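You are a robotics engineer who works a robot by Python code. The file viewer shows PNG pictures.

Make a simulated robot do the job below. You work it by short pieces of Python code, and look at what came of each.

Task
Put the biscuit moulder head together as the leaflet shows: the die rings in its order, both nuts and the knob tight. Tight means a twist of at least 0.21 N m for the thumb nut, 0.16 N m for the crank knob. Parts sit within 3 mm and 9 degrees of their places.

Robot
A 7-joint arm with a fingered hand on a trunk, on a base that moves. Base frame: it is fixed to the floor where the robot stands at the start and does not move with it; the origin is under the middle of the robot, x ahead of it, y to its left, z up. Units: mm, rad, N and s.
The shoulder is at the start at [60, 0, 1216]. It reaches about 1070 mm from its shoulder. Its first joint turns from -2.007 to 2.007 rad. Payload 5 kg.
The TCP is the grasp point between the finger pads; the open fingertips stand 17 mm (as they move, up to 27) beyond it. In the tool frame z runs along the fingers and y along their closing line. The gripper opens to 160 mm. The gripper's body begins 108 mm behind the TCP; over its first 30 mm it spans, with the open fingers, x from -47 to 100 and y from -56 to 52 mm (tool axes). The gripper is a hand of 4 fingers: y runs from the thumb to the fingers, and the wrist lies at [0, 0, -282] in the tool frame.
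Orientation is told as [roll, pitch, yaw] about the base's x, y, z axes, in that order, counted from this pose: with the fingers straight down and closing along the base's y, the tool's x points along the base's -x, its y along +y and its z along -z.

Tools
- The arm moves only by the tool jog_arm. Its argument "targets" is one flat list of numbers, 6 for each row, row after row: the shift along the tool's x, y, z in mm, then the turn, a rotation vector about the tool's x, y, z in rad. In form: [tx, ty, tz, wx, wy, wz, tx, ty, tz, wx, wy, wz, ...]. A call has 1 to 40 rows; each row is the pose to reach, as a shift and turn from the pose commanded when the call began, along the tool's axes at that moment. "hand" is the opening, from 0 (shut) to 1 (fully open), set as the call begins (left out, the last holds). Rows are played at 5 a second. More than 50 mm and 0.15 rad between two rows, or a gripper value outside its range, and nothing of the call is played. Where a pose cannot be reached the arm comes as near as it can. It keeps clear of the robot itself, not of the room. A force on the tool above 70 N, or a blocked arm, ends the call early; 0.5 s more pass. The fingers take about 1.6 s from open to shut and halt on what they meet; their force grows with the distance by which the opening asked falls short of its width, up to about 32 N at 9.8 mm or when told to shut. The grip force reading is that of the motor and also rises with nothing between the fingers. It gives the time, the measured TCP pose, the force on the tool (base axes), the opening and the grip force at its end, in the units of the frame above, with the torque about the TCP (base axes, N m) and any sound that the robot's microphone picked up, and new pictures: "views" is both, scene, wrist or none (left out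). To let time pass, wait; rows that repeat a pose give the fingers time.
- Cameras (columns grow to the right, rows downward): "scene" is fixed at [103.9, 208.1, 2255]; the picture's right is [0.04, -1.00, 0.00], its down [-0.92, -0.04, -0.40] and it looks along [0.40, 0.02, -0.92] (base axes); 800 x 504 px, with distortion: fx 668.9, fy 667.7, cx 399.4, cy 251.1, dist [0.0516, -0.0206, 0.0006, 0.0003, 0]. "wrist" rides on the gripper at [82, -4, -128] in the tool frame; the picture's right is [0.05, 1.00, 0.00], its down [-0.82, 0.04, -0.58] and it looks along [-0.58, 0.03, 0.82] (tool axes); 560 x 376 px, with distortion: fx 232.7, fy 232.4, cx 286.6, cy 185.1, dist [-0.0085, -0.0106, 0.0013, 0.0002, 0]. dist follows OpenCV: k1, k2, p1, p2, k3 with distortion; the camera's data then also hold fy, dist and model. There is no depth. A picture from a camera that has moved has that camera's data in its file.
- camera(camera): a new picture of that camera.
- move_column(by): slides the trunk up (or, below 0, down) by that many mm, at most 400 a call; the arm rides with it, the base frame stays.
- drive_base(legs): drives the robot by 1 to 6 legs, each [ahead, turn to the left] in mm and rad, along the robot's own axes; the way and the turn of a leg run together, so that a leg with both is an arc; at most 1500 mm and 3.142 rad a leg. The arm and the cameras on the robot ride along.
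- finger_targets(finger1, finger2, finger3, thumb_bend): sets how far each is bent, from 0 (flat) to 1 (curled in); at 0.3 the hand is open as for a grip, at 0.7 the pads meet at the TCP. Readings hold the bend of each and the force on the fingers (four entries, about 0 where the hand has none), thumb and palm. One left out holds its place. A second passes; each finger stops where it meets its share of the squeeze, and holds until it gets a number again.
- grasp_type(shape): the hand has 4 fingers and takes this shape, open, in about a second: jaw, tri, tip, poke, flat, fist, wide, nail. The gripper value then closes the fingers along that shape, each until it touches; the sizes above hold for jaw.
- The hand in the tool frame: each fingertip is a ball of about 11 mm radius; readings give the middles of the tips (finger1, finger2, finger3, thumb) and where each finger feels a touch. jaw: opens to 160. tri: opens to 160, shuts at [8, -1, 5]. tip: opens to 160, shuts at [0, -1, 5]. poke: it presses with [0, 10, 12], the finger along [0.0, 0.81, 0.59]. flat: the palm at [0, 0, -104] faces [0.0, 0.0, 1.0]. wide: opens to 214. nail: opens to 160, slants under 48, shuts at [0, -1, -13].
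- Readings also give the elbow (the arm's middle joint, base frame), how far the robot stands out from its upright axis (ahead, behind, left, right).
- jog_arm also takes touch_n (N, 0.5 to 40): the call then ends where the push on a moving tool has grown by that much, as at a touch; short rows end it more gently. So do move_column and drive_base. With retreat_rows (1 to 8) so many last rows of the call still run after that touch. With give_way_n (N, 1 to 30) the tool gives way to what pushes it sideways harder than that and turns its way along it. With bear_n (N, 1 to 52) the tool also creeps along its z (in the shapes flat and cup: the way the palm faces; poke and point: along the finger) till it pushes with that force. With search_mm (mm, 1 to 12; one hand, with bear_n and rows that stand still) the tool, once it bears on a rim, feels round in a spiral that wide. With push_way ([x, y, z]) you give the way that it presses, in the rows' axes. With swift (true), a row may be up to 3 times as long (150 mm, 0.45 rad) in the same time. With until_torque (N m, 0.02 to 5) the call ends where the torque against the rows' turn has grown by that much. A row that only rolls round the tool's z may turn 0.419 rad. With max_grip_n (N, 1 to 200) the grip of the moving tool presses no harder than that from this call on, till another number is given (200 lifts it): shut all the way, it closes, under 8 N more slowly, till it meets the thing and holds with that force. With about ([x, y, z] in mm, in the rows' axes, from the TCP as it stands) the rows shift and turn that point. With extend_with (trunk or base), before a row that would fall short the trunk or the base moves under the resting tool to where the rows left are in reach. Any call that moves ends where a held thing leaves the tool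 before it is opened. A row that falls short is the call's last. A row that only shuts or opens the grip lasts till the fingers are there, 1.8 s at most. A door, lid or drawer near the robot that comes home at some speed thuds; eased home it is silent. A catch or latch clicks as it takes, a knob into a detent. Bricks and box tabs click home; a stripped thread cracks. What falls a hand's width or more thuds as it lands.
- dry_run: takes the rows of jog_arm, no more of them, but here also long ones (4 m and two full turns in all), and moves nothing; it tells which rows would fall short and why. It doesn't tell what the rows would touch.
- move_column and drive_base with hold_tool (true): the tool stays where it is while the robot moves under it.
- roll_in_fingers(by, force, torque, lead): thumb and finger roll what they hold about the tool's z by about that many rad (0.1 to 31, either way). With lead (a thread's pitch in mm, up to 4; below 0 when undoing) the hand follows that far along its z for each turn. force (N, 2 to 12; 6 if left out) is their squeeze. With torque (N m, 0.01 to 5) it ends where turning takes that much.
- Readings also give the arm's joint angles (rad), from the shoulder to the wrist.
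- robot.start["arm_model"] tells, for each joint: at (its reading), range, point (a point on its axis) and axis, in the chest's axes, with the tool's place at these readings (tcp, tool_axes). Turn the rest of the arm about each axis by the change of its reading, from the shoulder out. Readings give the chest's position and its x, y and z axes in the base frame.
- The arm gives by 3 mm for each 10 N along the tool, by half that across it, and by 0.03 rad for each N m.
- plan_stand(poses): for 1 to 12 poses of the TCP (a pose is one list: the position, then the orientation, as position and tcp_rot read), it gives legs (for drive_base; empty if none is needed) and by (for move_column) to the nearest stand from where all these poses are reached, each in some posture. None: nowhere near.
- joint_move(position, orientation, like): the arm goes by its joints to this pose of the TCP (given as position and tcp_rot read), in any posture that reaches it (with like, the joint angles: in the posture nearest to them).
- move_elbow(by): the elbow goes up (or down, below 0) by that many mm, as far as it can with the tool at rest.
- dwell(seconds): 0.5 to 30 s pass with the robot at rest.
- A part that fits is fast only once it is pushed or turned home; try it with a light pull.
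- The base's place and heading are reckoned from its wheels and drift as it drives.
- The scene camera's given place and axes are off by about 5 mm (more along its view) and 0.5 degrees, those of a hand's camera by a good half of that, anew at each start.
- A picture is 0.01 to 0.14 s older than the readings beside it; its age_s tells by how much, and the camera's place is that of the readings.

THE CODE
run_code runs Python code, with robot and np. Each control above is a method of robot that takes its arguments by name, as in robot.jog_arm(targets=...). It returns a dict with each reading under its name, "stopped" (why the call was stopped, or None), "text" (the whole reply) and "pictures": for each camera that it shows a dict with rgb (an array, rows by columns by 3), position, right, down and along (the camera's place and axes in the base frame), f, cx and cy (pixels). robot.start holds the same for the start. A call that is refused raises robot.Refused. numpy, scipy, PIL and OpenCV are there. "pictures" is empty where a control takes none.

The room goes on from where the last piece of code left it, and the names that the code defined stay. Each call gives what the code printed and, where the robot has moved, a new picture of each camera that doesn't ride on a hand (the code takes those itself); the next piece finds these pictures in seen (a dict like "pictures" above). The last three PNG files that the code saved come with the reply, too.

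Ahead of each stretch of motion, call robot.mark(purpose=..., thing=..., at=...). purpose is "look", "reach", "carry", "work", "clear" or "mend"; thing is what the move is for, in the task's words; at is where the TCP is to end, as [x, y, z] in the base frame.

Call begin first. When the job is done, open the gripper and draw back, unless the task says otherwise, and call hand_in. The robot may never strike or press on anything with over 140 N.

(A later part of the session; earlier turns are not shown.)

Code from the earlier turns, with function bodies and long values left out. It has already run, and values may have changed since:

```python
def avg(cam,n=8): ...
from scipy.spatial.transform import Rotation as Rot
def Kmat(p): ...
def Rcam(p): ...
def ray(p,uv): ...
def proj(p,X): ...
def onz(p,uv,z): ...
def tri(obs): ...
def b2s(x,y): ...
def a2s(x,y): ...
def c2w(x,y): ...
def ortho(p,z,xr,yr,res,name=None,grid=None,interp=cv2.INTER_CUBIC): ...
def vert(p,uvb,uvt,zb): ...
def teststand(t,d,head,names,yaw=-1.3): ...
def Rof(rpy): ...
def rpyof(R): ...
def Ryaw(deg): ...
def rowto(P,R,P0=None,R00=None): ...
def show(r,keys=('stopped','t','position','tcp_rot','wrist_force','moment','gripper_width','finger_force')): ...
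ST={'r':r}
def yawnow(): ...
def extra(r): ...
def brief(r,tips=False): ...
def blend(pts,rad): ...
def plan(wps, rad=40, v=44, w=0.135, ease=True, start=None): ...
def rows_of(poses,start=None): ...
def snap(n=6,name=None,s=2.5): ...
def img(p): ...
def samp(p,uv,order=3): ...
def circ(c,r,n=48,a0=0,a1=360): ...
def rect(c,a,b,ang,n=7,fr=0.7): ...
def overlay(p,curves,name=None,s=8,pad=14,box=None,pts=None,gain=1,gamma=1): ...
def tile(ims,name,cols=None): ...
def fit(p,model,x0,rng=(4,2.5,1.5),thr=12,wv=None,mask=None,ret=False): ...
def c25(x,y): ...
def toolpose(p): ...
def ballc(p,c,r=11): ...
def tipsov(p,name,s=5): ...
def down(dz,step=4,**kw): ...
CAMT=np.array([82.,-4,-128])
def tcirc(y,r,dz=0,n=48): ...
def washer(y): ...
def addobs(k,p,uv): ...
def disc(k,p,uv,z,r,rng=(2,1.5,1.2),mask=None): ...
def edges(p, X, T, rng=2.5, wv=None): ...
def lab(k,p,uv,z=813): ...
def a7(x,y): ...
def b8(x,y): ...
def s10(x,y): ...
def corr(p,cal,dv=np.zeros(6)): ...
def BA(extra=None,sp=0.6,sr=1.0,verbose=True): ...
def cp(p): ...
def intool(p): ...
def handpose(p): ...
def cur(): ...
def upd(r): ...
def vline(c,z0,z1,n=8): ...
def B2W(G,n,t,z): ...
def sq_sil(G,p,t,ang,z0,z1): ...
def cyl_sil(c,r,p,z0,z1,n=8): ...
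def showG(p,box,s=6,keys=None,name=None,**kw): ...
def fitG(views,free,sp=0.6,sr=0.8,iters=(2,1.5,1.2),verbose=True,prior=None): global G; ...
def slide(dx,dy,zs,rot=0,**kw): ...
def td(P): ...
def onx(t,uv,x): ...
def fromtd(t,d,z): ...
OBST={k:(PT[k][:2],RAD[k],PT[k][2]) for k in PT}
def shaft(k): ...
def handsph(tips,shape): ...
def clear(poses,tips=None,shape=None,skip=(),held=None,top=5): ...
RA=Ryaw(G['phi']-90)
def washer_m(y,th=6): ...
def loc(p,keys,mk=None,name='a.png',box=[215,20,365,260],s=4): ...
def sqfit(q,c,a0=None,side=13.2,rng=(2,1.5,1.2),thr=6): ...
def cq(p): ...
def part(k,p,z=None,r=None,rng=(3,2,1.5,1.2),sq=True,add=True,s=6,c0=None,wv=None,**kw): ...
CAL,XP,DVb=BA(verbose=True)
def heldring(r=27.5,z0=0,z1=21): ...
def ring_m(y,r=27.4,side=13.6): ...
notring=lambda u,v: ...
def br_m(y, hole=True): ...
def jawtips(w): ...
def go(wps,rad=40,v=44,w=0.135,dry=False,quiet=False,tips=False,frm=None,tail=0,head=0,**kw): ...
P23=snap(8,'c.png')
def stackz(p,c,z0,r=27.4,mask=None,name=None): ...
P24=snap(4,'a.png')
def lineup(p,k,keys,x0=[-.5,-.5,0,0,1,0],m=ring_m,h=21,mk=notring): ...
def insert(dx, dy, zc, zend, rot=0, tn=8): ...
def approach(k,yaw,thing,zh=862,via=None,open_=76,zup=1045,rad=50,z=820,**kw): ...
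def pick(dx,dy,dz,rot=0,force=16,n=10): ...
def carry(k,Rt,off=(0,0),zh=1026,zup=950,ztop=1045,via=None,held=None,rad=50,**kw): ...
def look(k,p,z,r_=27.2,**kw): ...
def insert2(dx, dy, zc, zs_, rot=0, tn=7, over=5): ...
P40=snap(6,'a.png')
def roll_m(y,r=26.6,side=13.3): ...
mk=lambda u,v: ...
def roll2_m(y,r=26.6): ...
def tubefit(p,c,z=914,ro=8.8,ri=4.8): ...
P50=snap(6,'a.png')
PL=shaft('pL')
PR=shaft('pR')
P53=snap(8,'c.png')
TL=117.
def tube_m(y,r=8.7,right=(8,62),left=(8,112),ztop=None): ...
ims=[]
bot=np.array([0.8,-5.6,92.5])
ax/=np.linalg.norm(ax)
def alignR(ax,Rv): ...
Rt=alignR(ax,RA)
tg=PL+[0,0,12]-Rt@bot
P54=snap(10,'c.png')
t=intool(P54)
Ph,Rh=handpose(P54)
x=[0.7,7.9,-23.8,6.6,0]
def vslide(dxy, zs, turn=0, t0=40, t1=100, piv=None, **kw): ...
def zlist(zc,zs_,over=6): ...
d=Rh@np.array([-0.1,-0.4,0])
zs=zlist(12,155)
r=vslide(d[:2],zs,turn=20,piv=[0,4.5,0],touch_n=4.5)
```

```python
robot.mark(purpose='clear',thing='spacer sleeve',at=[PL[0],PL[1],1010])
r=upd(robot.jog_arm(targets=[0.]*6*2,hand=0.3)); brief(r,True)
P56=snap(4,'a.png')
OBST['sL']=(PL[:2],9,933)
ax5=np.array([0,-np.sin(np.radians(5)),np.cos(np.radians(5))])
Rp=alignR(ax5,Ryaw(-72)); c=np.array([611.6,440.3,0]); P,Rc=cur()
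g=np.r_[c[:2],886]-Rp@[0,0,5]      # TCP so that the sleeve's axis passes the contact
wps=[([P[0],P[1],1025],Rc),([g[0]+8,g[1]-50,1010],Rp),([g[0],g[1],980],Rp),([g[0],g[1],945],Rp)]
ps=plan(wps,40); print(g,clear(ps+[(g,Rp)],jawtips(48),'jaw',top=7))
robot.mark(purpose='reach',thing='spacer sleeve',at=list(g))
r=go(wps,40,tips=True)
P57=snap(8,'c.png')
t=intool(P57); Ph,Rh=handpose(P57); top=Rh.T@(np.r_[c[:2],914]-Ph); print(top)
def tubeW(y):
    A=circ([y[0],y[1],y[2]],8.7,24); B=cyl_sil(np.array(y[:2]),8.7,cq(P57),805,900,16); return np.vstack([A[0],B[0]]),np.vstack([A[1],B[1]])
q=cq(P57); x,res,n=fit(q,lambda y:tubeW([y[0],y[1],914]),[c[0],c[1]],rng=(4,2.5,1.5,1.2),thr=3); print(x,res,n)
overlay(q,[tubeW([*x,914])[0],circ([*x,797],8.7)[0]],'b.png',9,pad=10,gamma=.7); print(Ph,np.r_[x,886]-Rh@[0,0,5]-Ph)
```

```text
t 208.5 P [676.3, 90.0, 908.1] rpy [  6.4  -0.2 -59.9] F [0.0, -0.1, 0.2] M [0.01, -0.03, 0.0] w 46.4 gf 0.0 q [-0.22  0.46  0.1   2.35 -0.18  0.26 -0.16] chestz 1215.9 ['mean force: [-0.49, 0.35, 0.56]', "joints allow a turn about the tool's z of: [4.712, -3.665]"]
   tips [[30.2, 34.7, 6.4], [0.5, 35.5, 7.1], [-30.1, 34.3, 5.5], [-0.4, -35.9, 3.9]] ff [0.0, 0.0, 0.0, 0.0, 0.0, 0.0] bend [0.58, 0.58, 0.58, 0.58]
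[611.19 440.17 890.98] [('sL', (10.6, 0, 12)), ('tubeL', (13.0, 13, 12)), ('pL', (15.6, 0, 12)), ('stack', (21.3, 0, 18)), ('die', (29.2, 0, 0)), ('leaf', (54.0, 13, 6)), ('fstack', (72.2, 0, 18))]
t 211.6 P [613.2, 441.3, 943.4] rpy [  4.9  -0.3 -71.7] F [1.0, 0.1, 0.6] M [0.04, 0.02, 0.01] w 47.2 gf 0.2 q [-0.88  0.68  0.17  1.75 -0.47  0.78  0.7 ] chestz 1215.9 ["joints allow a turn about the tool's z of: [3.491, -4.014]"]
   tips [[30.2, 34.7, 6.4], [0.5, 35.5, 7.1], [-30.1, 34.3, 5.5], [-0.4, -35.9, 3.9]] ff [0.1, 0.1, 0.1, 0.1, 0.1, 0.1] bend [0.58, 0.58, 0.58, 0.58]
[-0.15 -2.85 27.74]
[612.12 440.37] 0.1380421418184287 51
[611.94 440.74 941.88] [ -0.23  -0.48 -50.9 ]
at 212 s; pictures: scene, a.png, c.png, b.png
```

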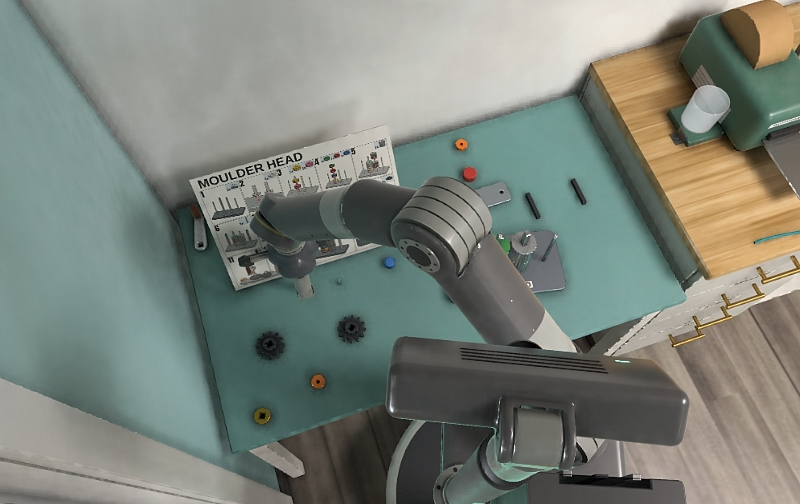

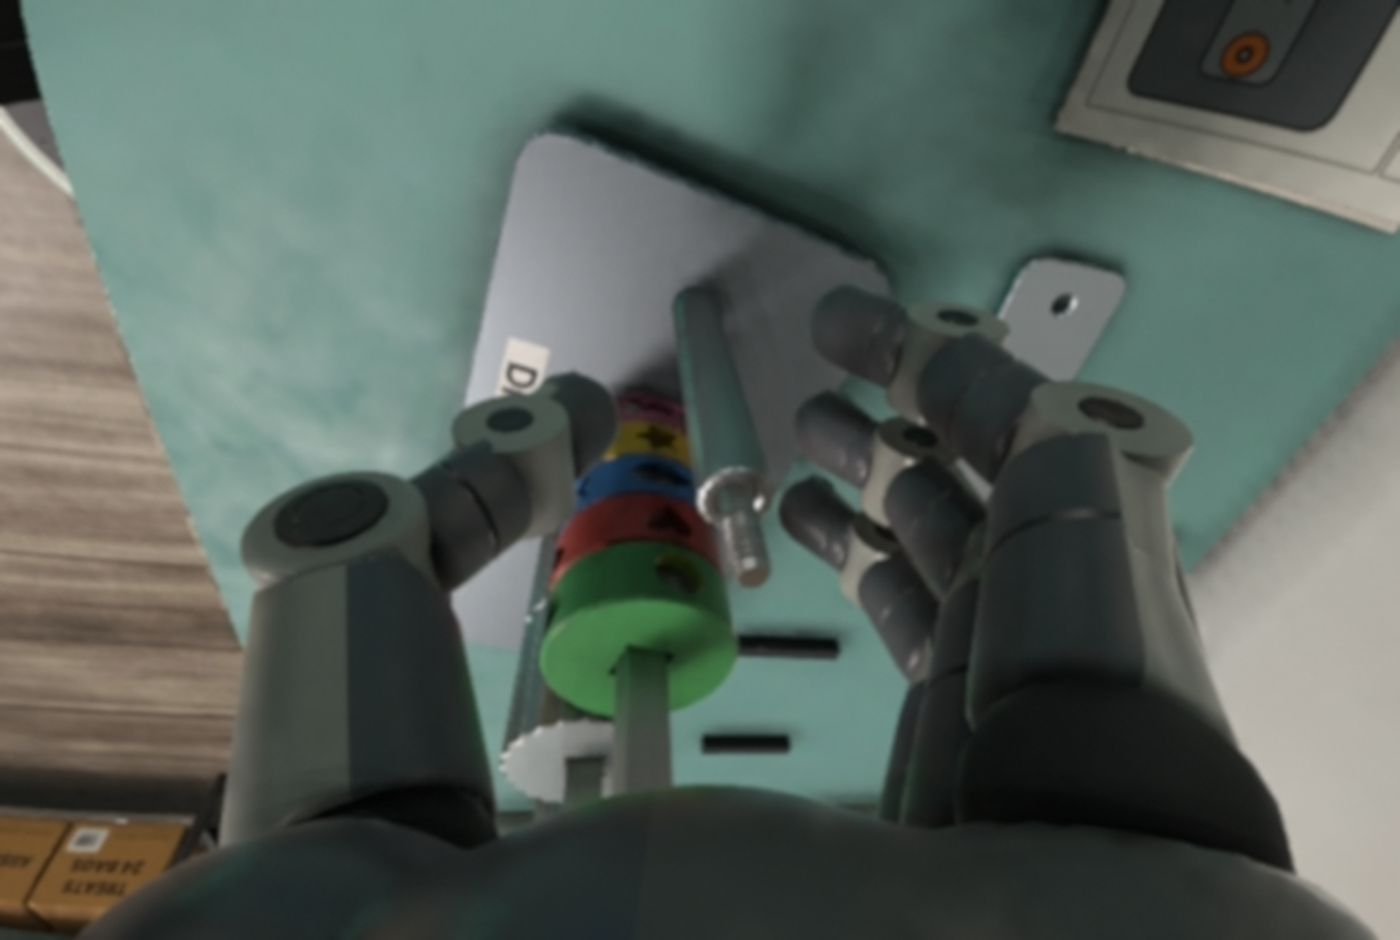

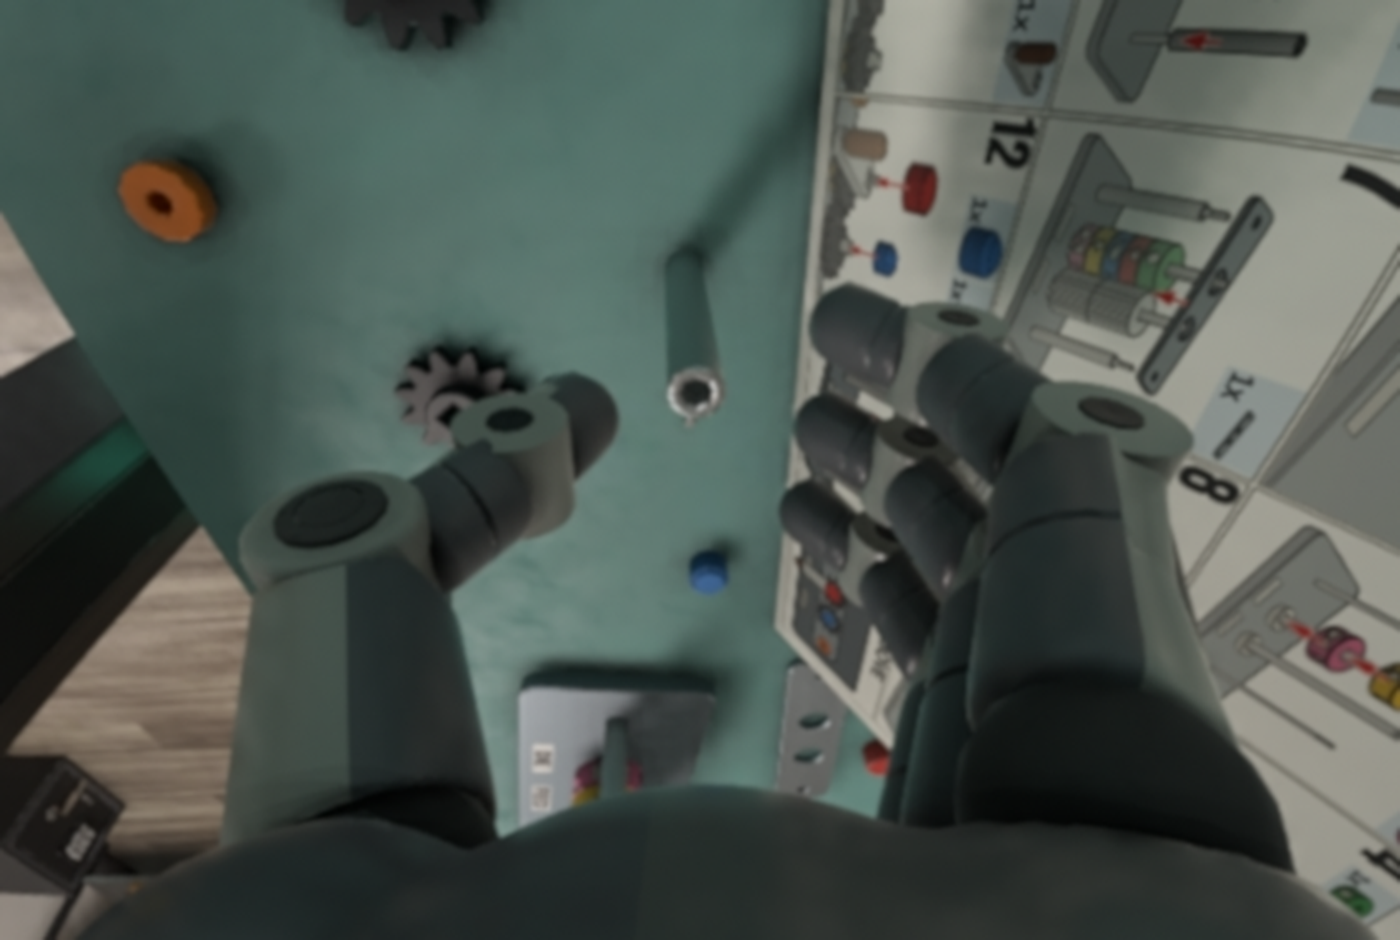

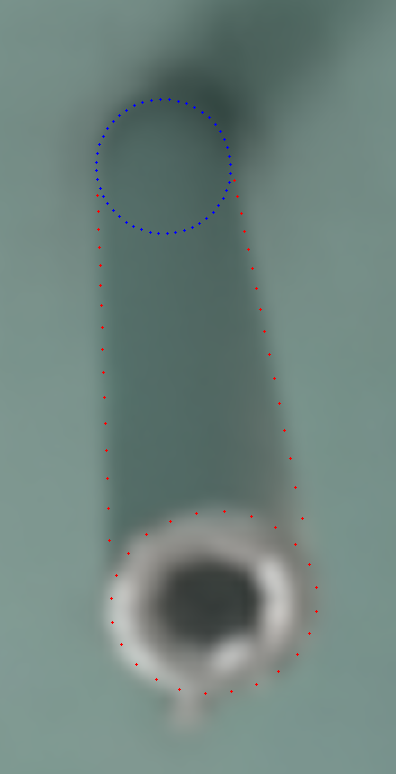

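```python
r=vslide([-0.2,-0.4],[13,31,45,50.5,52]); brief(r)
r=upd(robot.jog_arm(targets=[0.]*6*6,hand=0.055,max_grip_n=14)); brief(r,True)
P58=snap(6,'a.png')
assert min(r['finger forces'][1],r['finger forces'][4])>2.5
OBST.pop('tubeL')
robot.mark(purpose='carry',thing='spacer sleeve',at=[PR[0],PR[1],908])
Rt=alignR(ax5,Ryaw(-100)); bot=np.array([0,0,5])+ax5*87
tg=PR+[0,0,24]-Rt@bot; P,Rc=cur()
heldtube=np.array([[*(np.array([0,0,5])+ax5*z),9] for z in (20,40,60,79)])
wps=[([P[0],P[1],1020],Rc),([680,120,1112],alignR(ax5,Ryaw(-90))),([tg[0],tg[1],1112],Rt),(tg,Rt)]
ps=plan(wps,40); print(clear(ps,held=heldtube))
r=go(wps,40,tips=True)
P59=snap(10,'c.png'); showG(P59,[215,10,365,240],5,name='b.png');
```

```text
t 212.8 P [610.8, 441.9, 892.5] rpy [  4.9  -0.2 -71.8] F [-0.8, -0.1, -0.1] M [-0.04, 0.0, 0.0] w 47.2 gf 0.1 q [-0.9   0.77  0.15  1.75 -0.47  0.68  0.76] chestz 1215.9 ["joints allow a turn about the tool's z of: [3.491, -4.189]"]
t 215.0 P [610.8, 441.9, 892.6] rpy [  4.9  -0.2 -71.7] F [1.0, 0.2, 0.7] M [0.01, -0.04, 0.03] w 12.8 gf 13.9 q [-0.9   0.77  0.15  1.75 -0.47  0.68  0.76] chestz 1215.9 ['mean force: [0.04, 0.12, -0.02]', 'touch: [-, [-0.1, 11.4, 6.2], -, [0.6, -6.2, 4.5]]', "joints allow a turn about the tool's z of: [3.491, -4.189]"]
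   tips [[30.5, 11.6, 3.6], [0.0, 18.4, 7.2], [-30.4, 11.0, 3.9], [0.0, -15.7, 2.0]] ff [0.1, 7.1, 0.1, 0.0, 6.7, 0.0] bend [0.7, 0.66, 0.7, 0.67]
[('table', (10.2, 0, 33)), ('pR', (18.9, 17, 33)), ('die', (20.0, 13, 33)), ('feed', (33.0, 14, 33)), ('leaf', (52.7, 0, 33))]
t 219.1 P [711.1, -94.5, 1072.7] rpy [   5.2    0.1 -100. ] F [-0.1, -0.5, -0.5] M [0.02, 0.02, 0.0] w 10.6 gf 5.7 q [-0.1   0.11 -0.24  2.22 -0.18  0.83 -0.2 ] chestz 1215.9 ['touch: [-, [-0.3, 8.8, 6.1], -, [0.2, -8.7, 4.9]]', "joints allow a turn about the tool's z of: [3.316, -2.793]"]
   tips [[30.2, 13.6, 4.8], [-0.2, 17.2, 7.5], [-29.2, 13.3, 5.0], [0.7, -18.2, 3.2]] ff [0.0, 4.7, 0.0, 0.0, 4.7, 0.0] bend [0.69, 0.67, 0.69, 0.68]
at 219 s; pictures: scene, a.png, c.png, b.png
```

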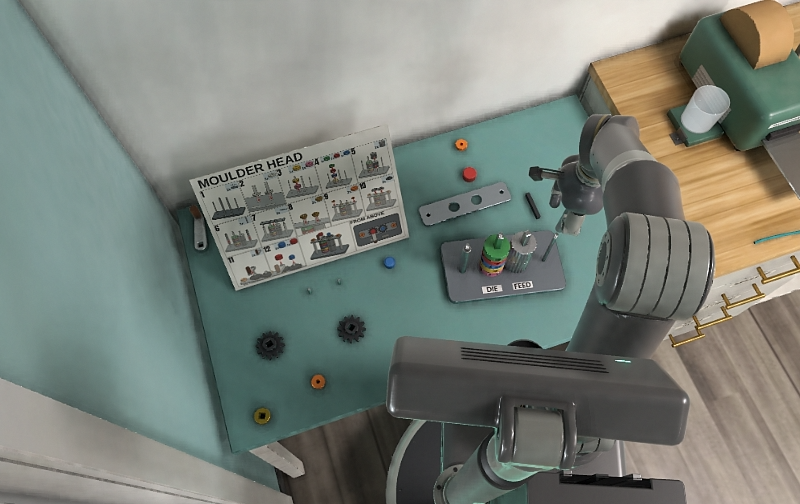

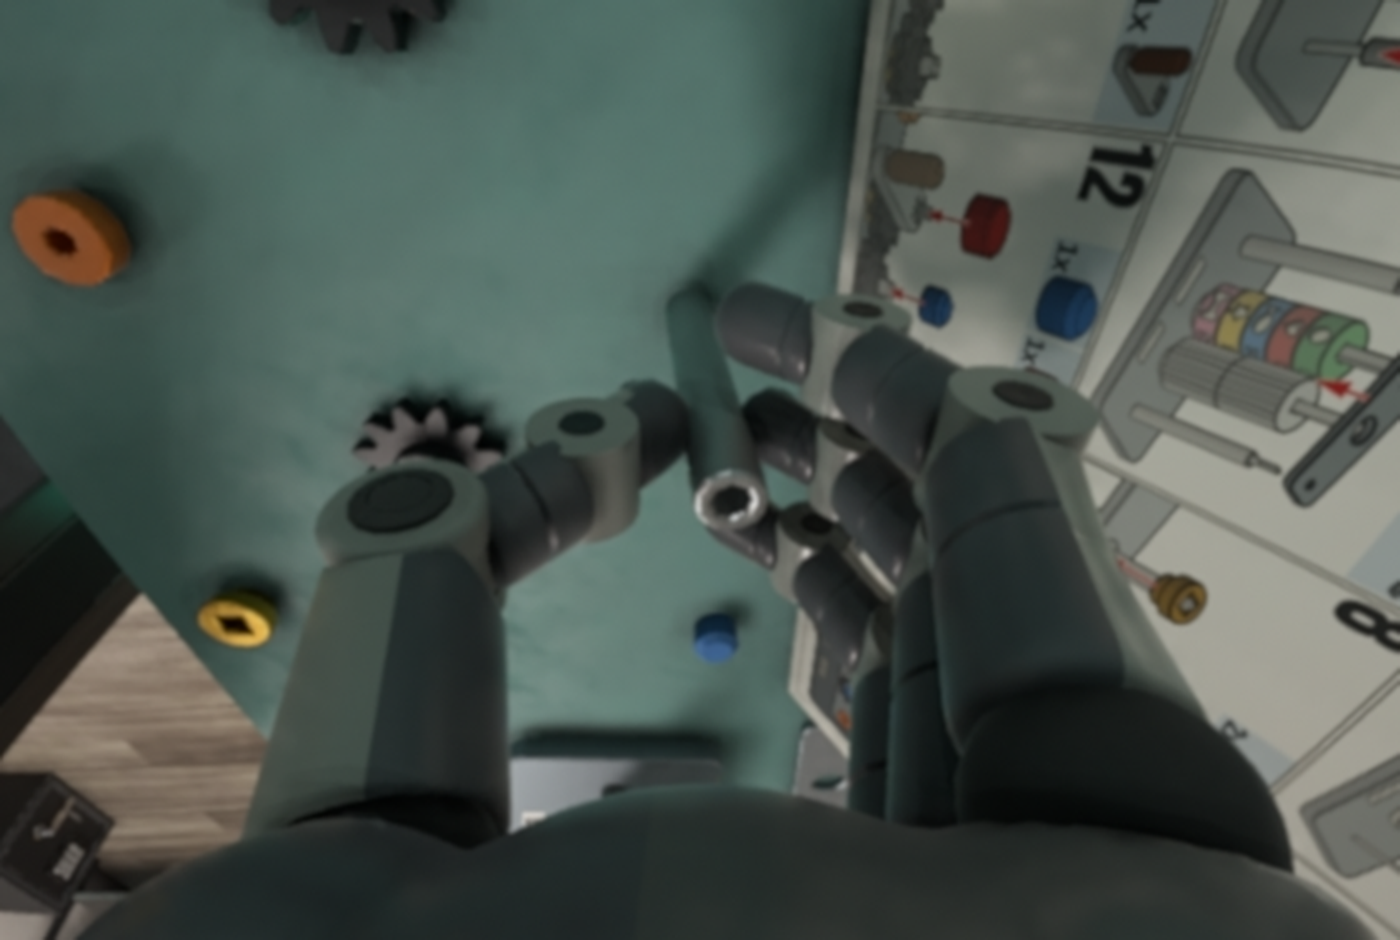

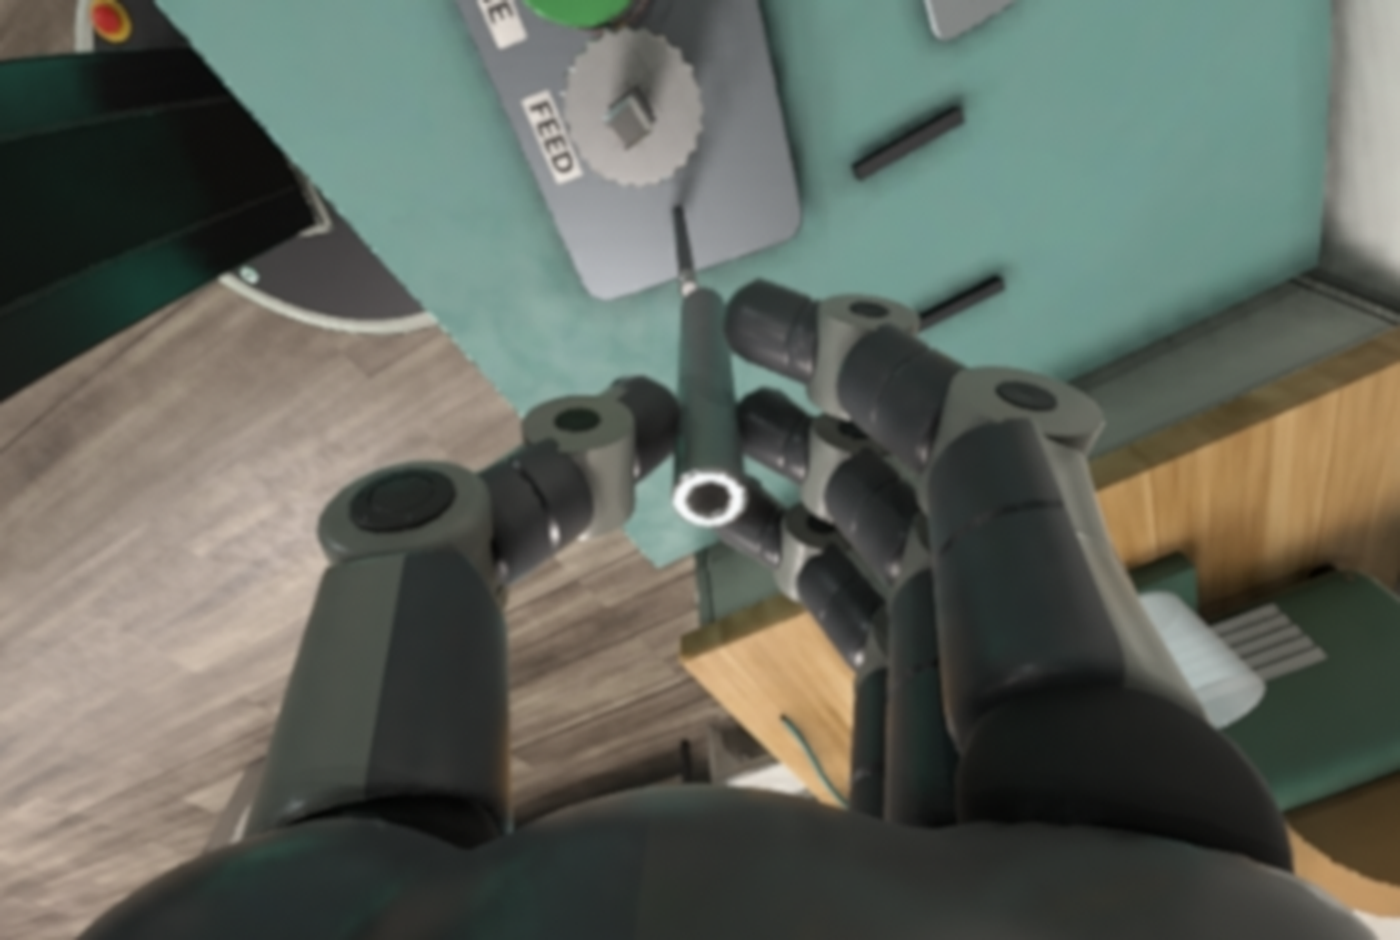

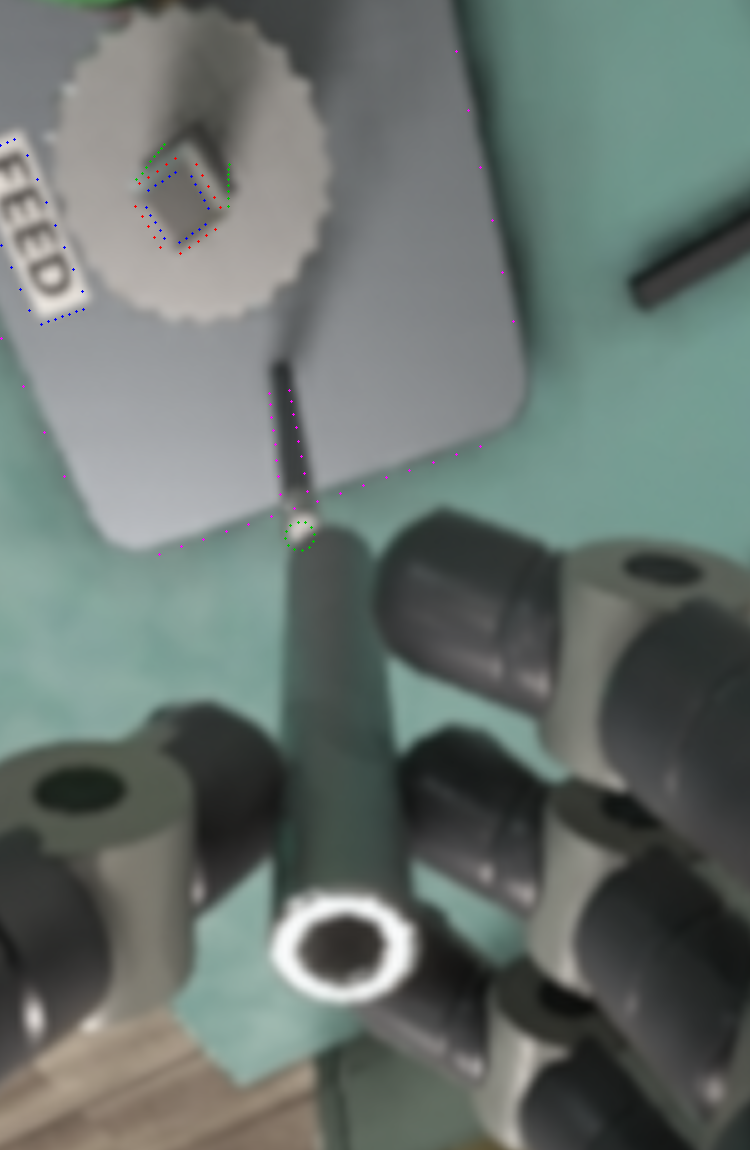

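```python
fitG([(P59,['lFEED','Ftop','PRsil'],None)],[],sp=1.0,sr=0.8,iters=(3,2,1.5,1.2)); Ph,Rh=handpose(P59); print(Ph,np.degrees(rpyof(Rh)),Rh.T@(PR-Ph))
t=intool(P59); m=lambda y:tube_m(y,right=(8,100))
x,res,n=fit(t,m,[0.5,1.5,-24,2,0],rng=(3,2,1.5,1.2),thr=4); bot=tcirc(x,0,TL)[0][0]; print(x,res,n,'bottom',bot)
tile([overlay(t,[m(x)[0]],None,9,pad=10,gamma=.7),showG(P59,[205,25,305,130],9,keys=['lFEED','Ftop','PRsil','PRtop'])],'a.png')
```

```text
{}
dv [-1.23 -1.19 -0.25 -1.61  0.08  0.2 ] sd [0.24 0.36 0.76]
[('lFEED', 28, 0.4), ('Ftop', 18, 0.6), ('PRsil', 16, 0.6)]
[ 708.86  -95.34 1071.78] [   5.24    0.06 -100.02] [  2.61  -7.96 113.64]
[ -5.83   2.26 -16.8    2.17   2.49] 0.20713285626325734 53 bottom [ -0.74  -2.17 100.01]
at 219 s; pictures: a.png
```

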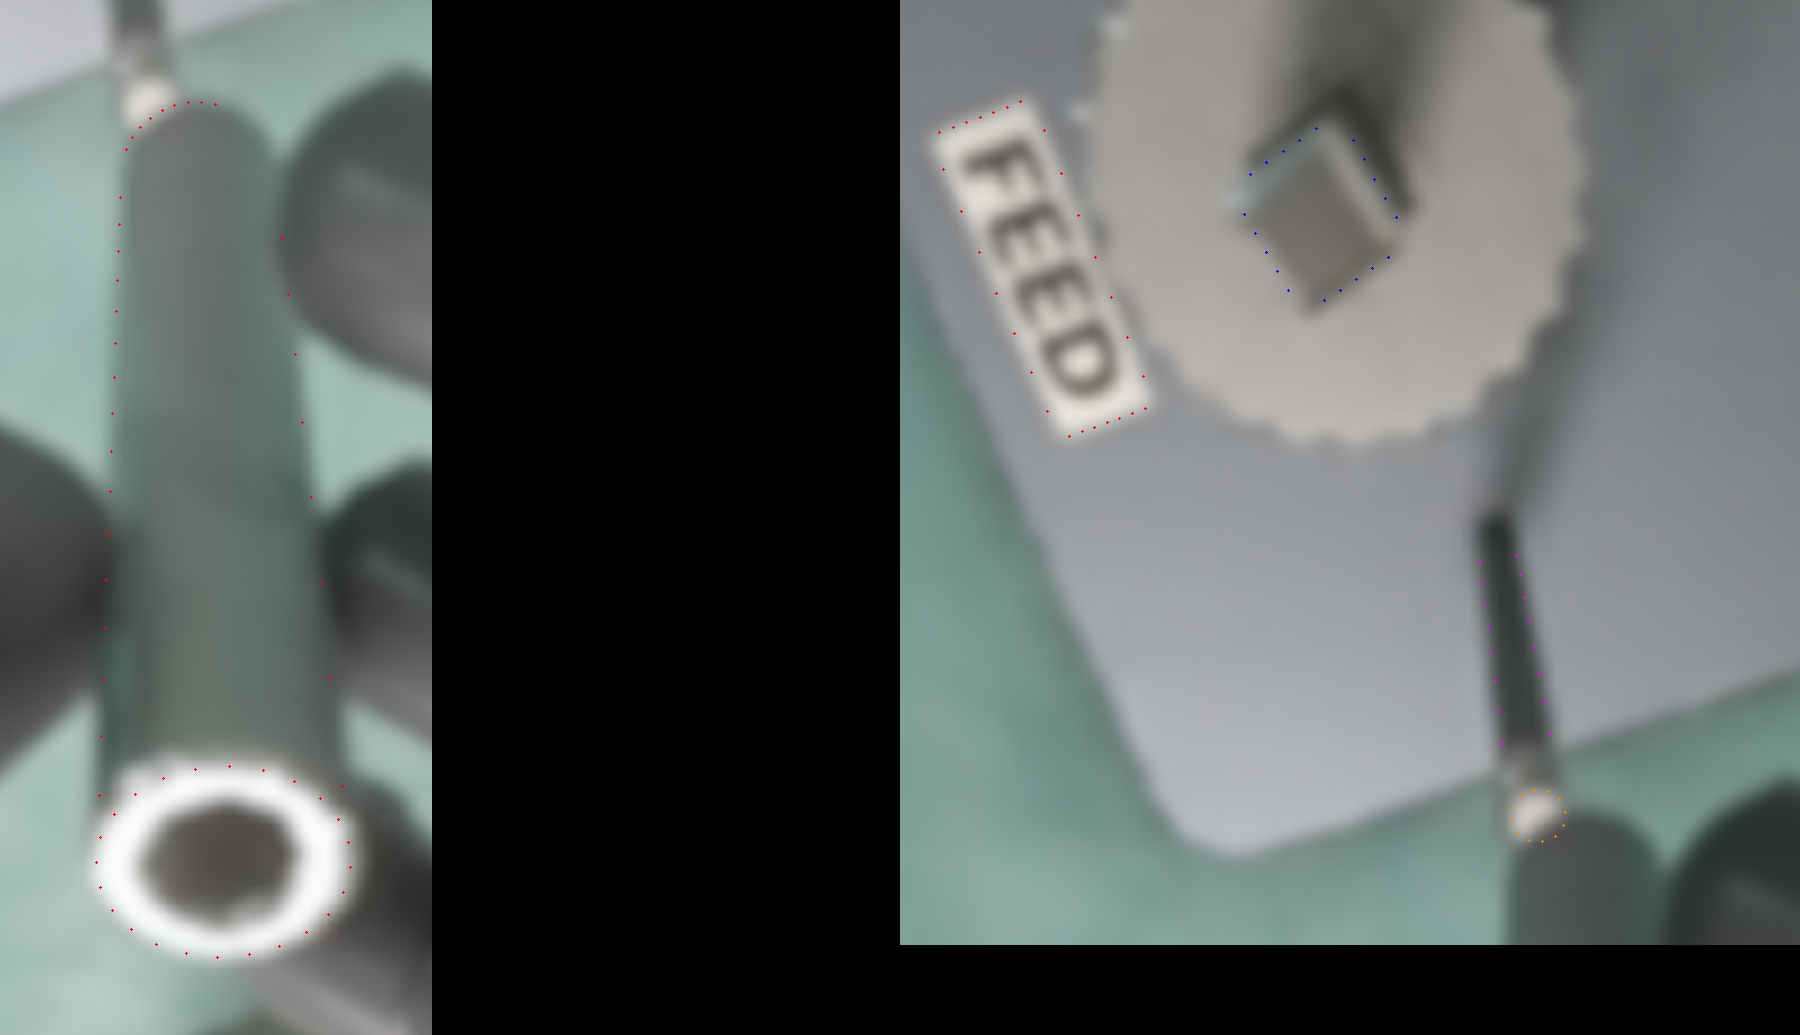

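```python
m=lambda y:tube_m([y[0],y[1],-24,y[2],y[3]],right=(8,100))
x,res,n=fit(t,m,[0,1.8,2,0.8],rng=(2,1.5,1.2),thr=4); X=[x[0],x[1],-24,x[2],x[3]]; bot=tcirc(X,0,TL)[0][0]; ax=(bot-X[:3])/TL; print(x,res,bot,ax)
Rt=alignR(ax,Ryaw(-100)); tg=PR+[0,0,11]-Rt@bot
r=go([(tg,Rt)],frm=Ph,tips=True)
P60=snap(10,'c.png')
fitG([(P60,['lFEED','Ftop','PRsil'],lambda u,v:v<108)],[],sp=1.0,sr=0.8,iters=(3,2,1.5,1.2)); Ph,Rh=handpose(P60)
t=intool(P60); x,res,n=fit(t,m,x,rng=(2,1.5,1.2),thr=4); X=[x[0],x[1],-24,x[2],x[3]]; bot=tcirc(X,0,TL)[0][0]; ax=(bot-X[:3])/TL; print(x,res,bot,Rh@ax)
print(Ph,'post - foot (world)',PR-(Ph+Rh@bot),'tool',Rh.T@(PR-(Ph+Rh@bot)))
tile([overlay(t,[m(x)[0]],None,9,pad=10,gamma=.7),showG(P60,[205,25,305,130],9,keys=['lFEED','Ftop','PRsil','PRtop'])],'a.png')
```

```text
[1.01 2.13 1.98 0.25] 0.13612295060764876 [ 1.52 -1.92 92.93] [ 0.   -0.03  1.  ]
t 219.9 P [714.4, -91.3, 1063.5] rpy [   2.    -0.3 -100. ] F [0.1, 0.1, -0.9] M [-0.02, 0.0, -0.01] w 10.2 gf 6.1 q [-0.1   0.17 -0.24  2.18 -0.19  0.89 -0.22] chestz 1215.9 ['touch: [-, [-0.3, 8.1, 6.1], -, [0.4, -7.9, 5.9]]', "joints allow a turn about the tool's z of: [5.236, -2.793]"]
   tips [[30.2, 13.6, 4.8], [0.3, 17.0, 5.7], [-29.2, 13.3, 5.0], [0.7, -18.2, 3.2]] ff [0.0, 4.5, 0.0, 0.0, 4.4, 0.0] bend [0.69, 0.67, 0.69, 0.68]
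{}
dv [-0.53 -0.34 -0.45 -1.21 -1.69  0.25] sd [0.33 0.31 0.78]
[('lFEED', 24, 0.4), ('Ftop', 18, 0.4), ('PRsil', 14, 0.4)]
[0.71 2.16 1.48 0.63] 0.16721297806370028 [ 2.   -0.86 92.95] [ 0.01  0.   -1.  ]
[ 711.55  -93.59 1061.39] post - foot (world) [ -2.26  -0.36 -10.56] tool [-0.67 -2.51 10.49]
at 220 s; pictures: scene, c.png, a.png
```

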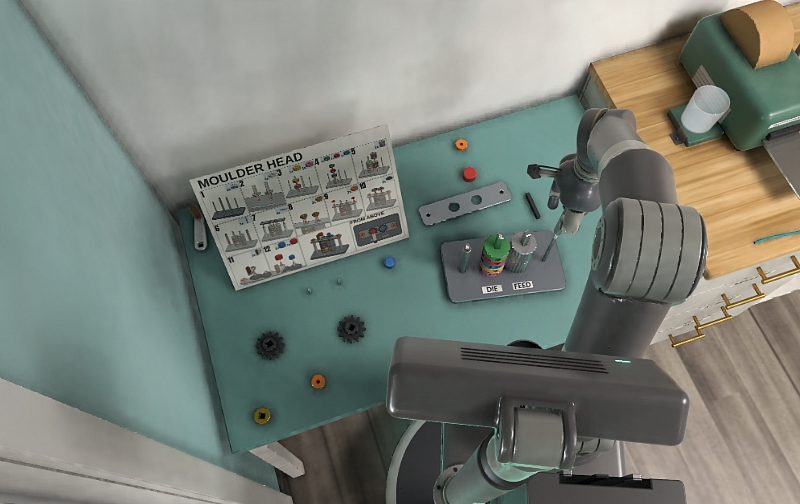

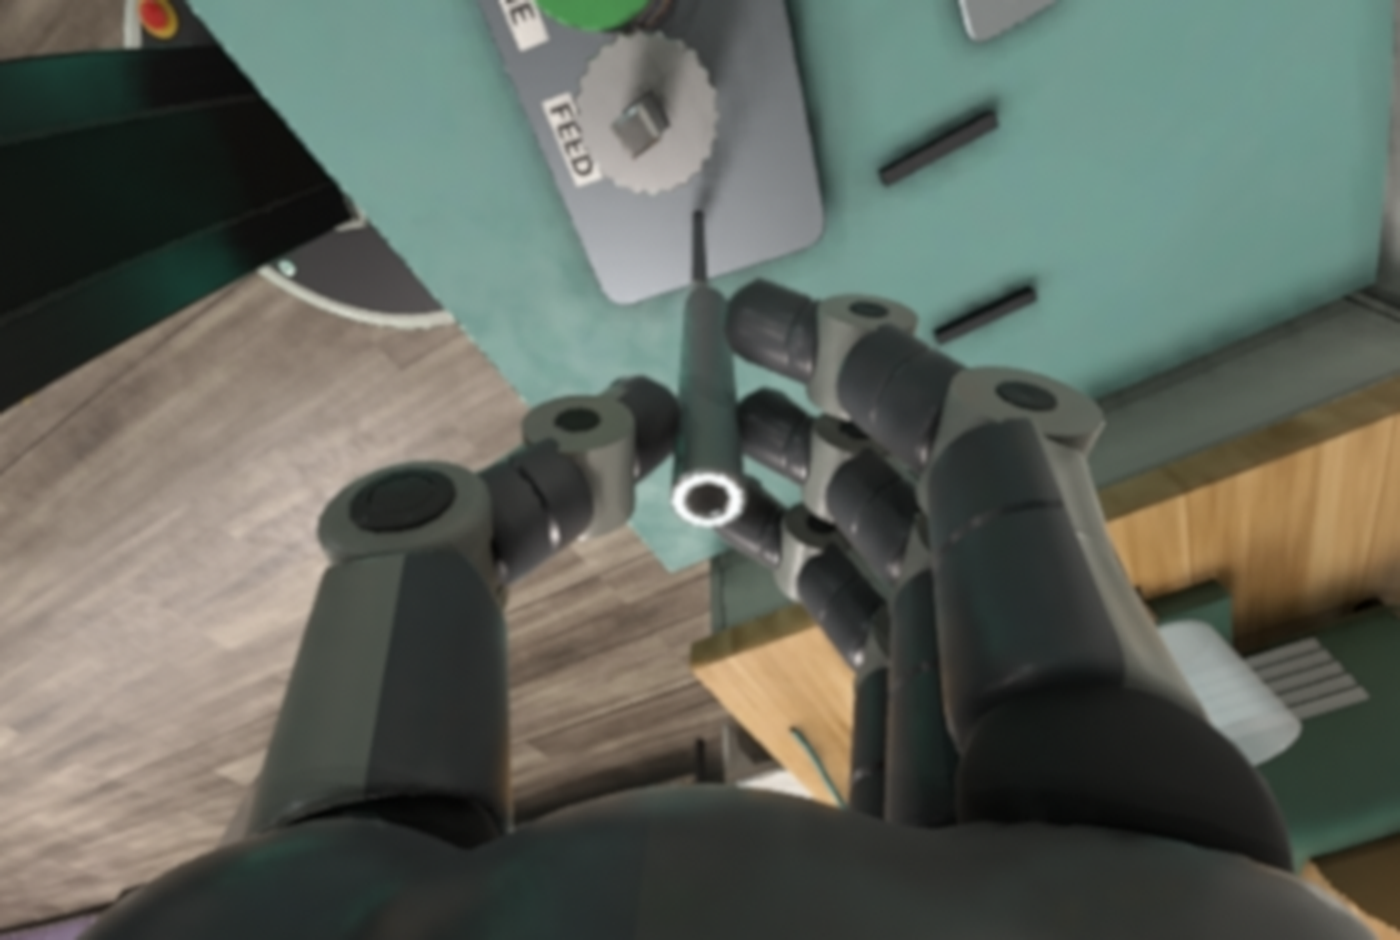

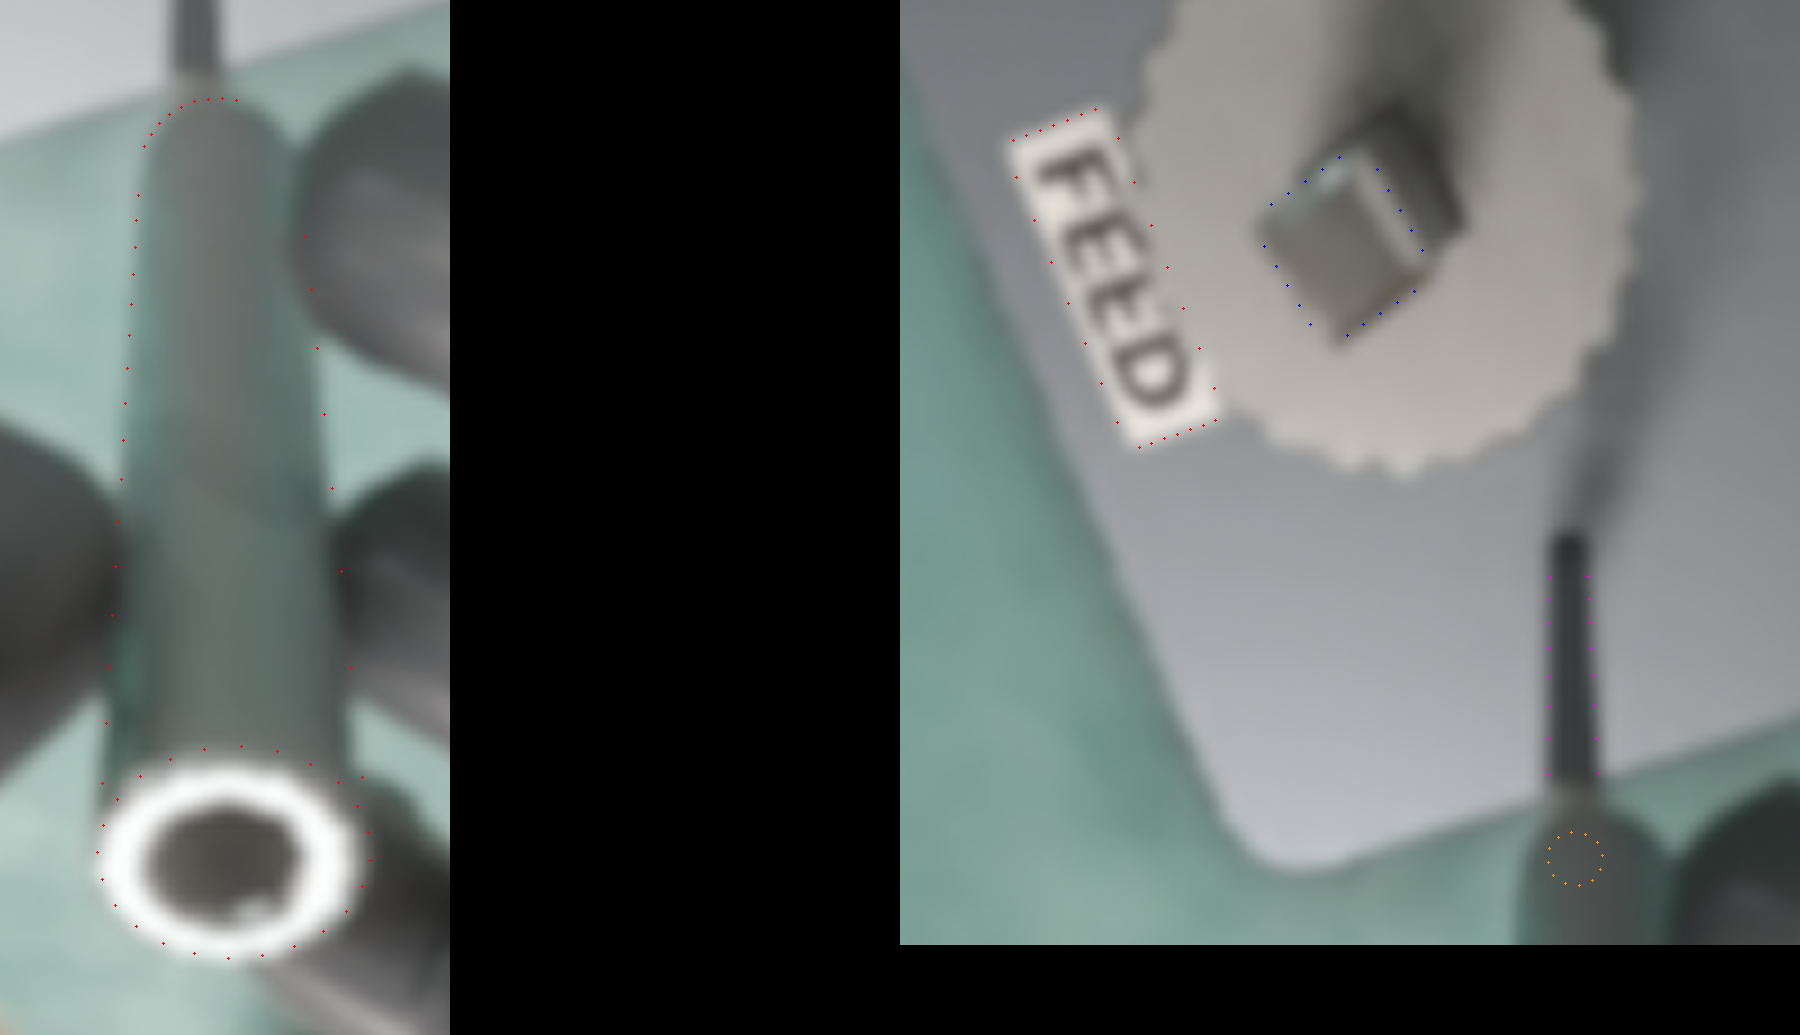

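```python
r=vslide([-2.1,-0.3],zlist(9.5,155.5),touch_n=4); brief(r,True)
P61=snap(6,'c.png')
```

```text
t 227.4 P [710.0, -92.9, 911.8] rpy [   2.    -0.3 -100. ] F [0.2, -0.1, 0.0] M [0.05, -0.01, 0.0] w 9.1 gf 5.8 q [-0.01  0.5  -0.15  2.25  0.06  0.43 -0.2 ] chestz 1215.9 ['touch: [-, [0.3, 8.6, 6.8], -, [1.0, -7.1, 5.5]]', "joints allow a turn about the tool's z of: [4.538, -3.665]", "stopped in row 33: the force on the tool changed by as much as was asked; the commanded pose now lies on the row's line, as far along as the tool got"]
   tips [[30.0, 13.4, 5.8], [-0.2, 16.8, 8.8], [-29.6, 13.0, 6.2], [0.7, -18.2, 3.2]] ff [0.1, 4.5, 0.0, 0.1, 4.1, 0.0] bend [0.69, 0.66, 0.69, 0.67]
at 227 s; pictures: scene, c.png
```

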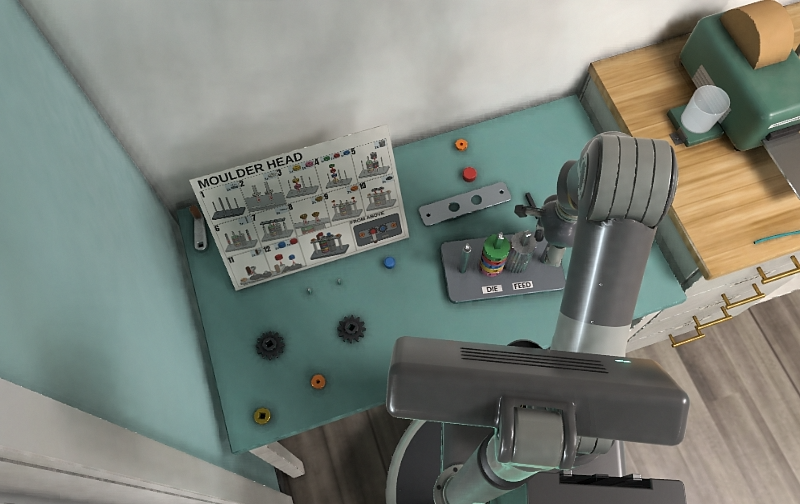

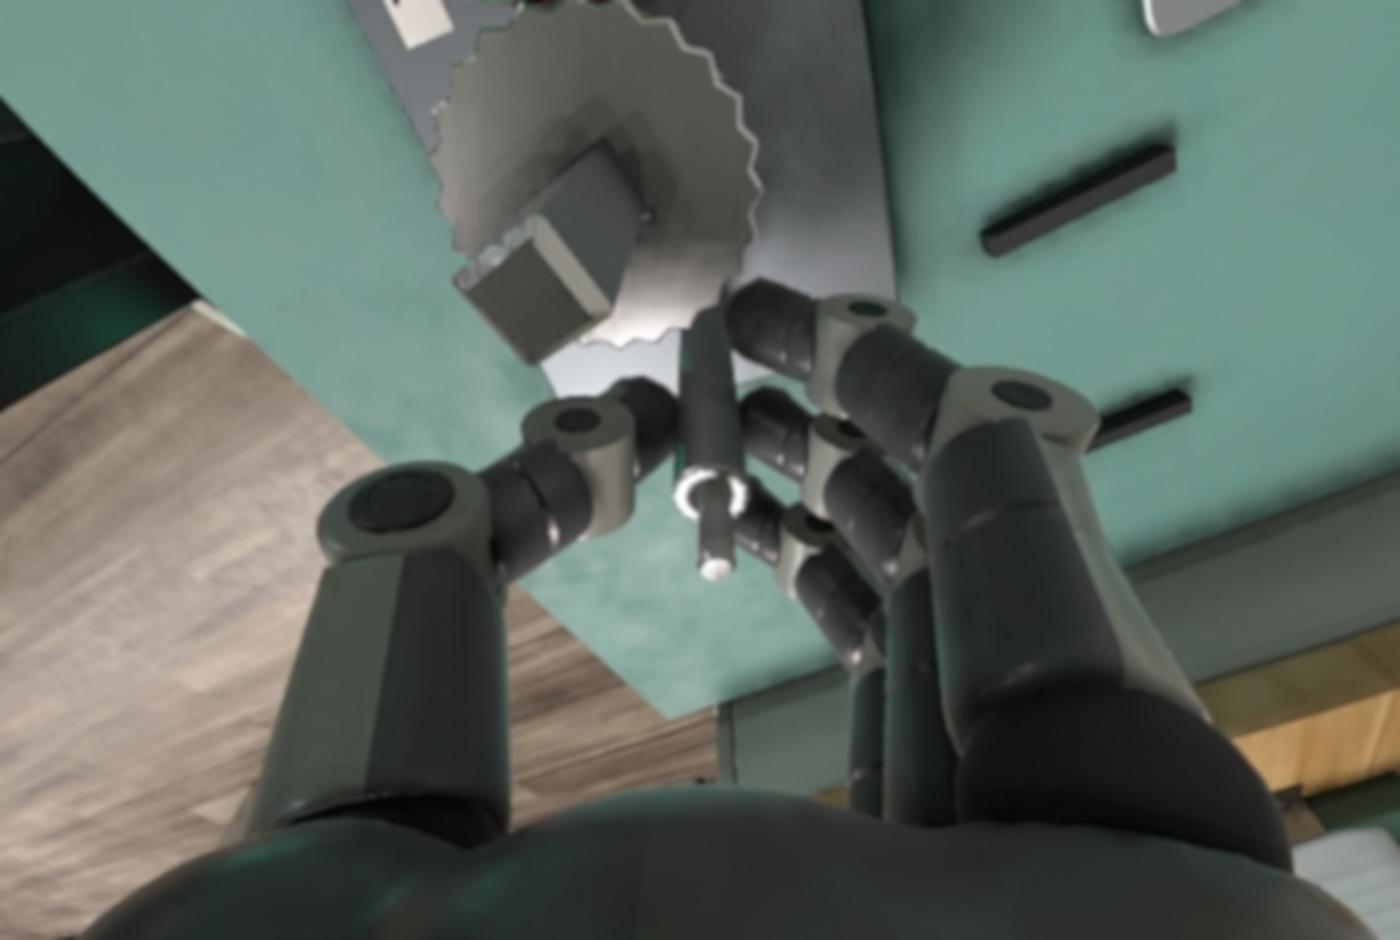

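```python
robot.mark(purpose='clear',thing='spacer sleeve',at=[PR[0],PR[1],1010])
r=upd(robot.jog_arm(targets=[0.]*6*2,hand=0.3)); brief(r,True)
P62=snap(4)
OBST['sR']=(PR[:2],9,935)
ims=[]
for p,box in ((P24,[80,110,200,200]),(P40,[460,140,560,240]),(P23,[110,95,230,190])):
    q=cq(p); z=806
    x,res,n=fit(q,lambda y:br_m([y[0],y[1],z,*y[2:]]),[855.3,88.5,21.8,224,54,29,13,95,4.5],rng=(3,2,1.5)); print(x,res,n)
    c=[x[0],x[1]]
    ims.append(overlay(q,[rect([*c,z],x[4],x[3],x[2],n=61,fr=1)[0],rect([*c,z-6],x[4],x[3],x[2],n=61,fr=1)[0],rect([*c,z-10],x[4],x[3],x[2],n=61,fr=1)[0]],None,7,box=box,gamma=.6))
tile(ims,'a.png',2)
```

```text
t 229.0 P [709.8, -92.8, 912.1] rpy [   2.    -0.3 -100. ] F [0.2, 0.5, -0.9] M [0.01, 0.02, 0.01] w 47.7 gf 0.0 q [-0.01  0.49 -0.15  2.25  0.06  0.44 -0.2 ] chestz 1215.9 ['mean force: [0.17, -0.04, 0.07]', "joints allow a turn about the tool's z of: [4.538, -3.665]"]
   tips [[30.1, 34.8, 6.9], [0.0, 34.7, 4.9], [-30.1, 36.2, 5.6], [-0.2, -36.7, 4.9]] ff [0.1, 0.1, 0.0, 0.0, 0.0, 0.1] bend [0.58, 0.58, 0.58, 0.58]
[857.16  92.66  22.12 220.48  52.04  28.34  13.04  92.76   4.84] 0.1306848798133412 134
[851.5   92.94  21.72 221.    53.49  28.5   12.12  92.88   4.07] 0.1373892281100647 154
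[856.85  90.67  21.98 221.12  52.36  28.45  13.01  93.37   4.65] 0.10524499610491464 143
at 229 s; pictures: scene, a.png
```

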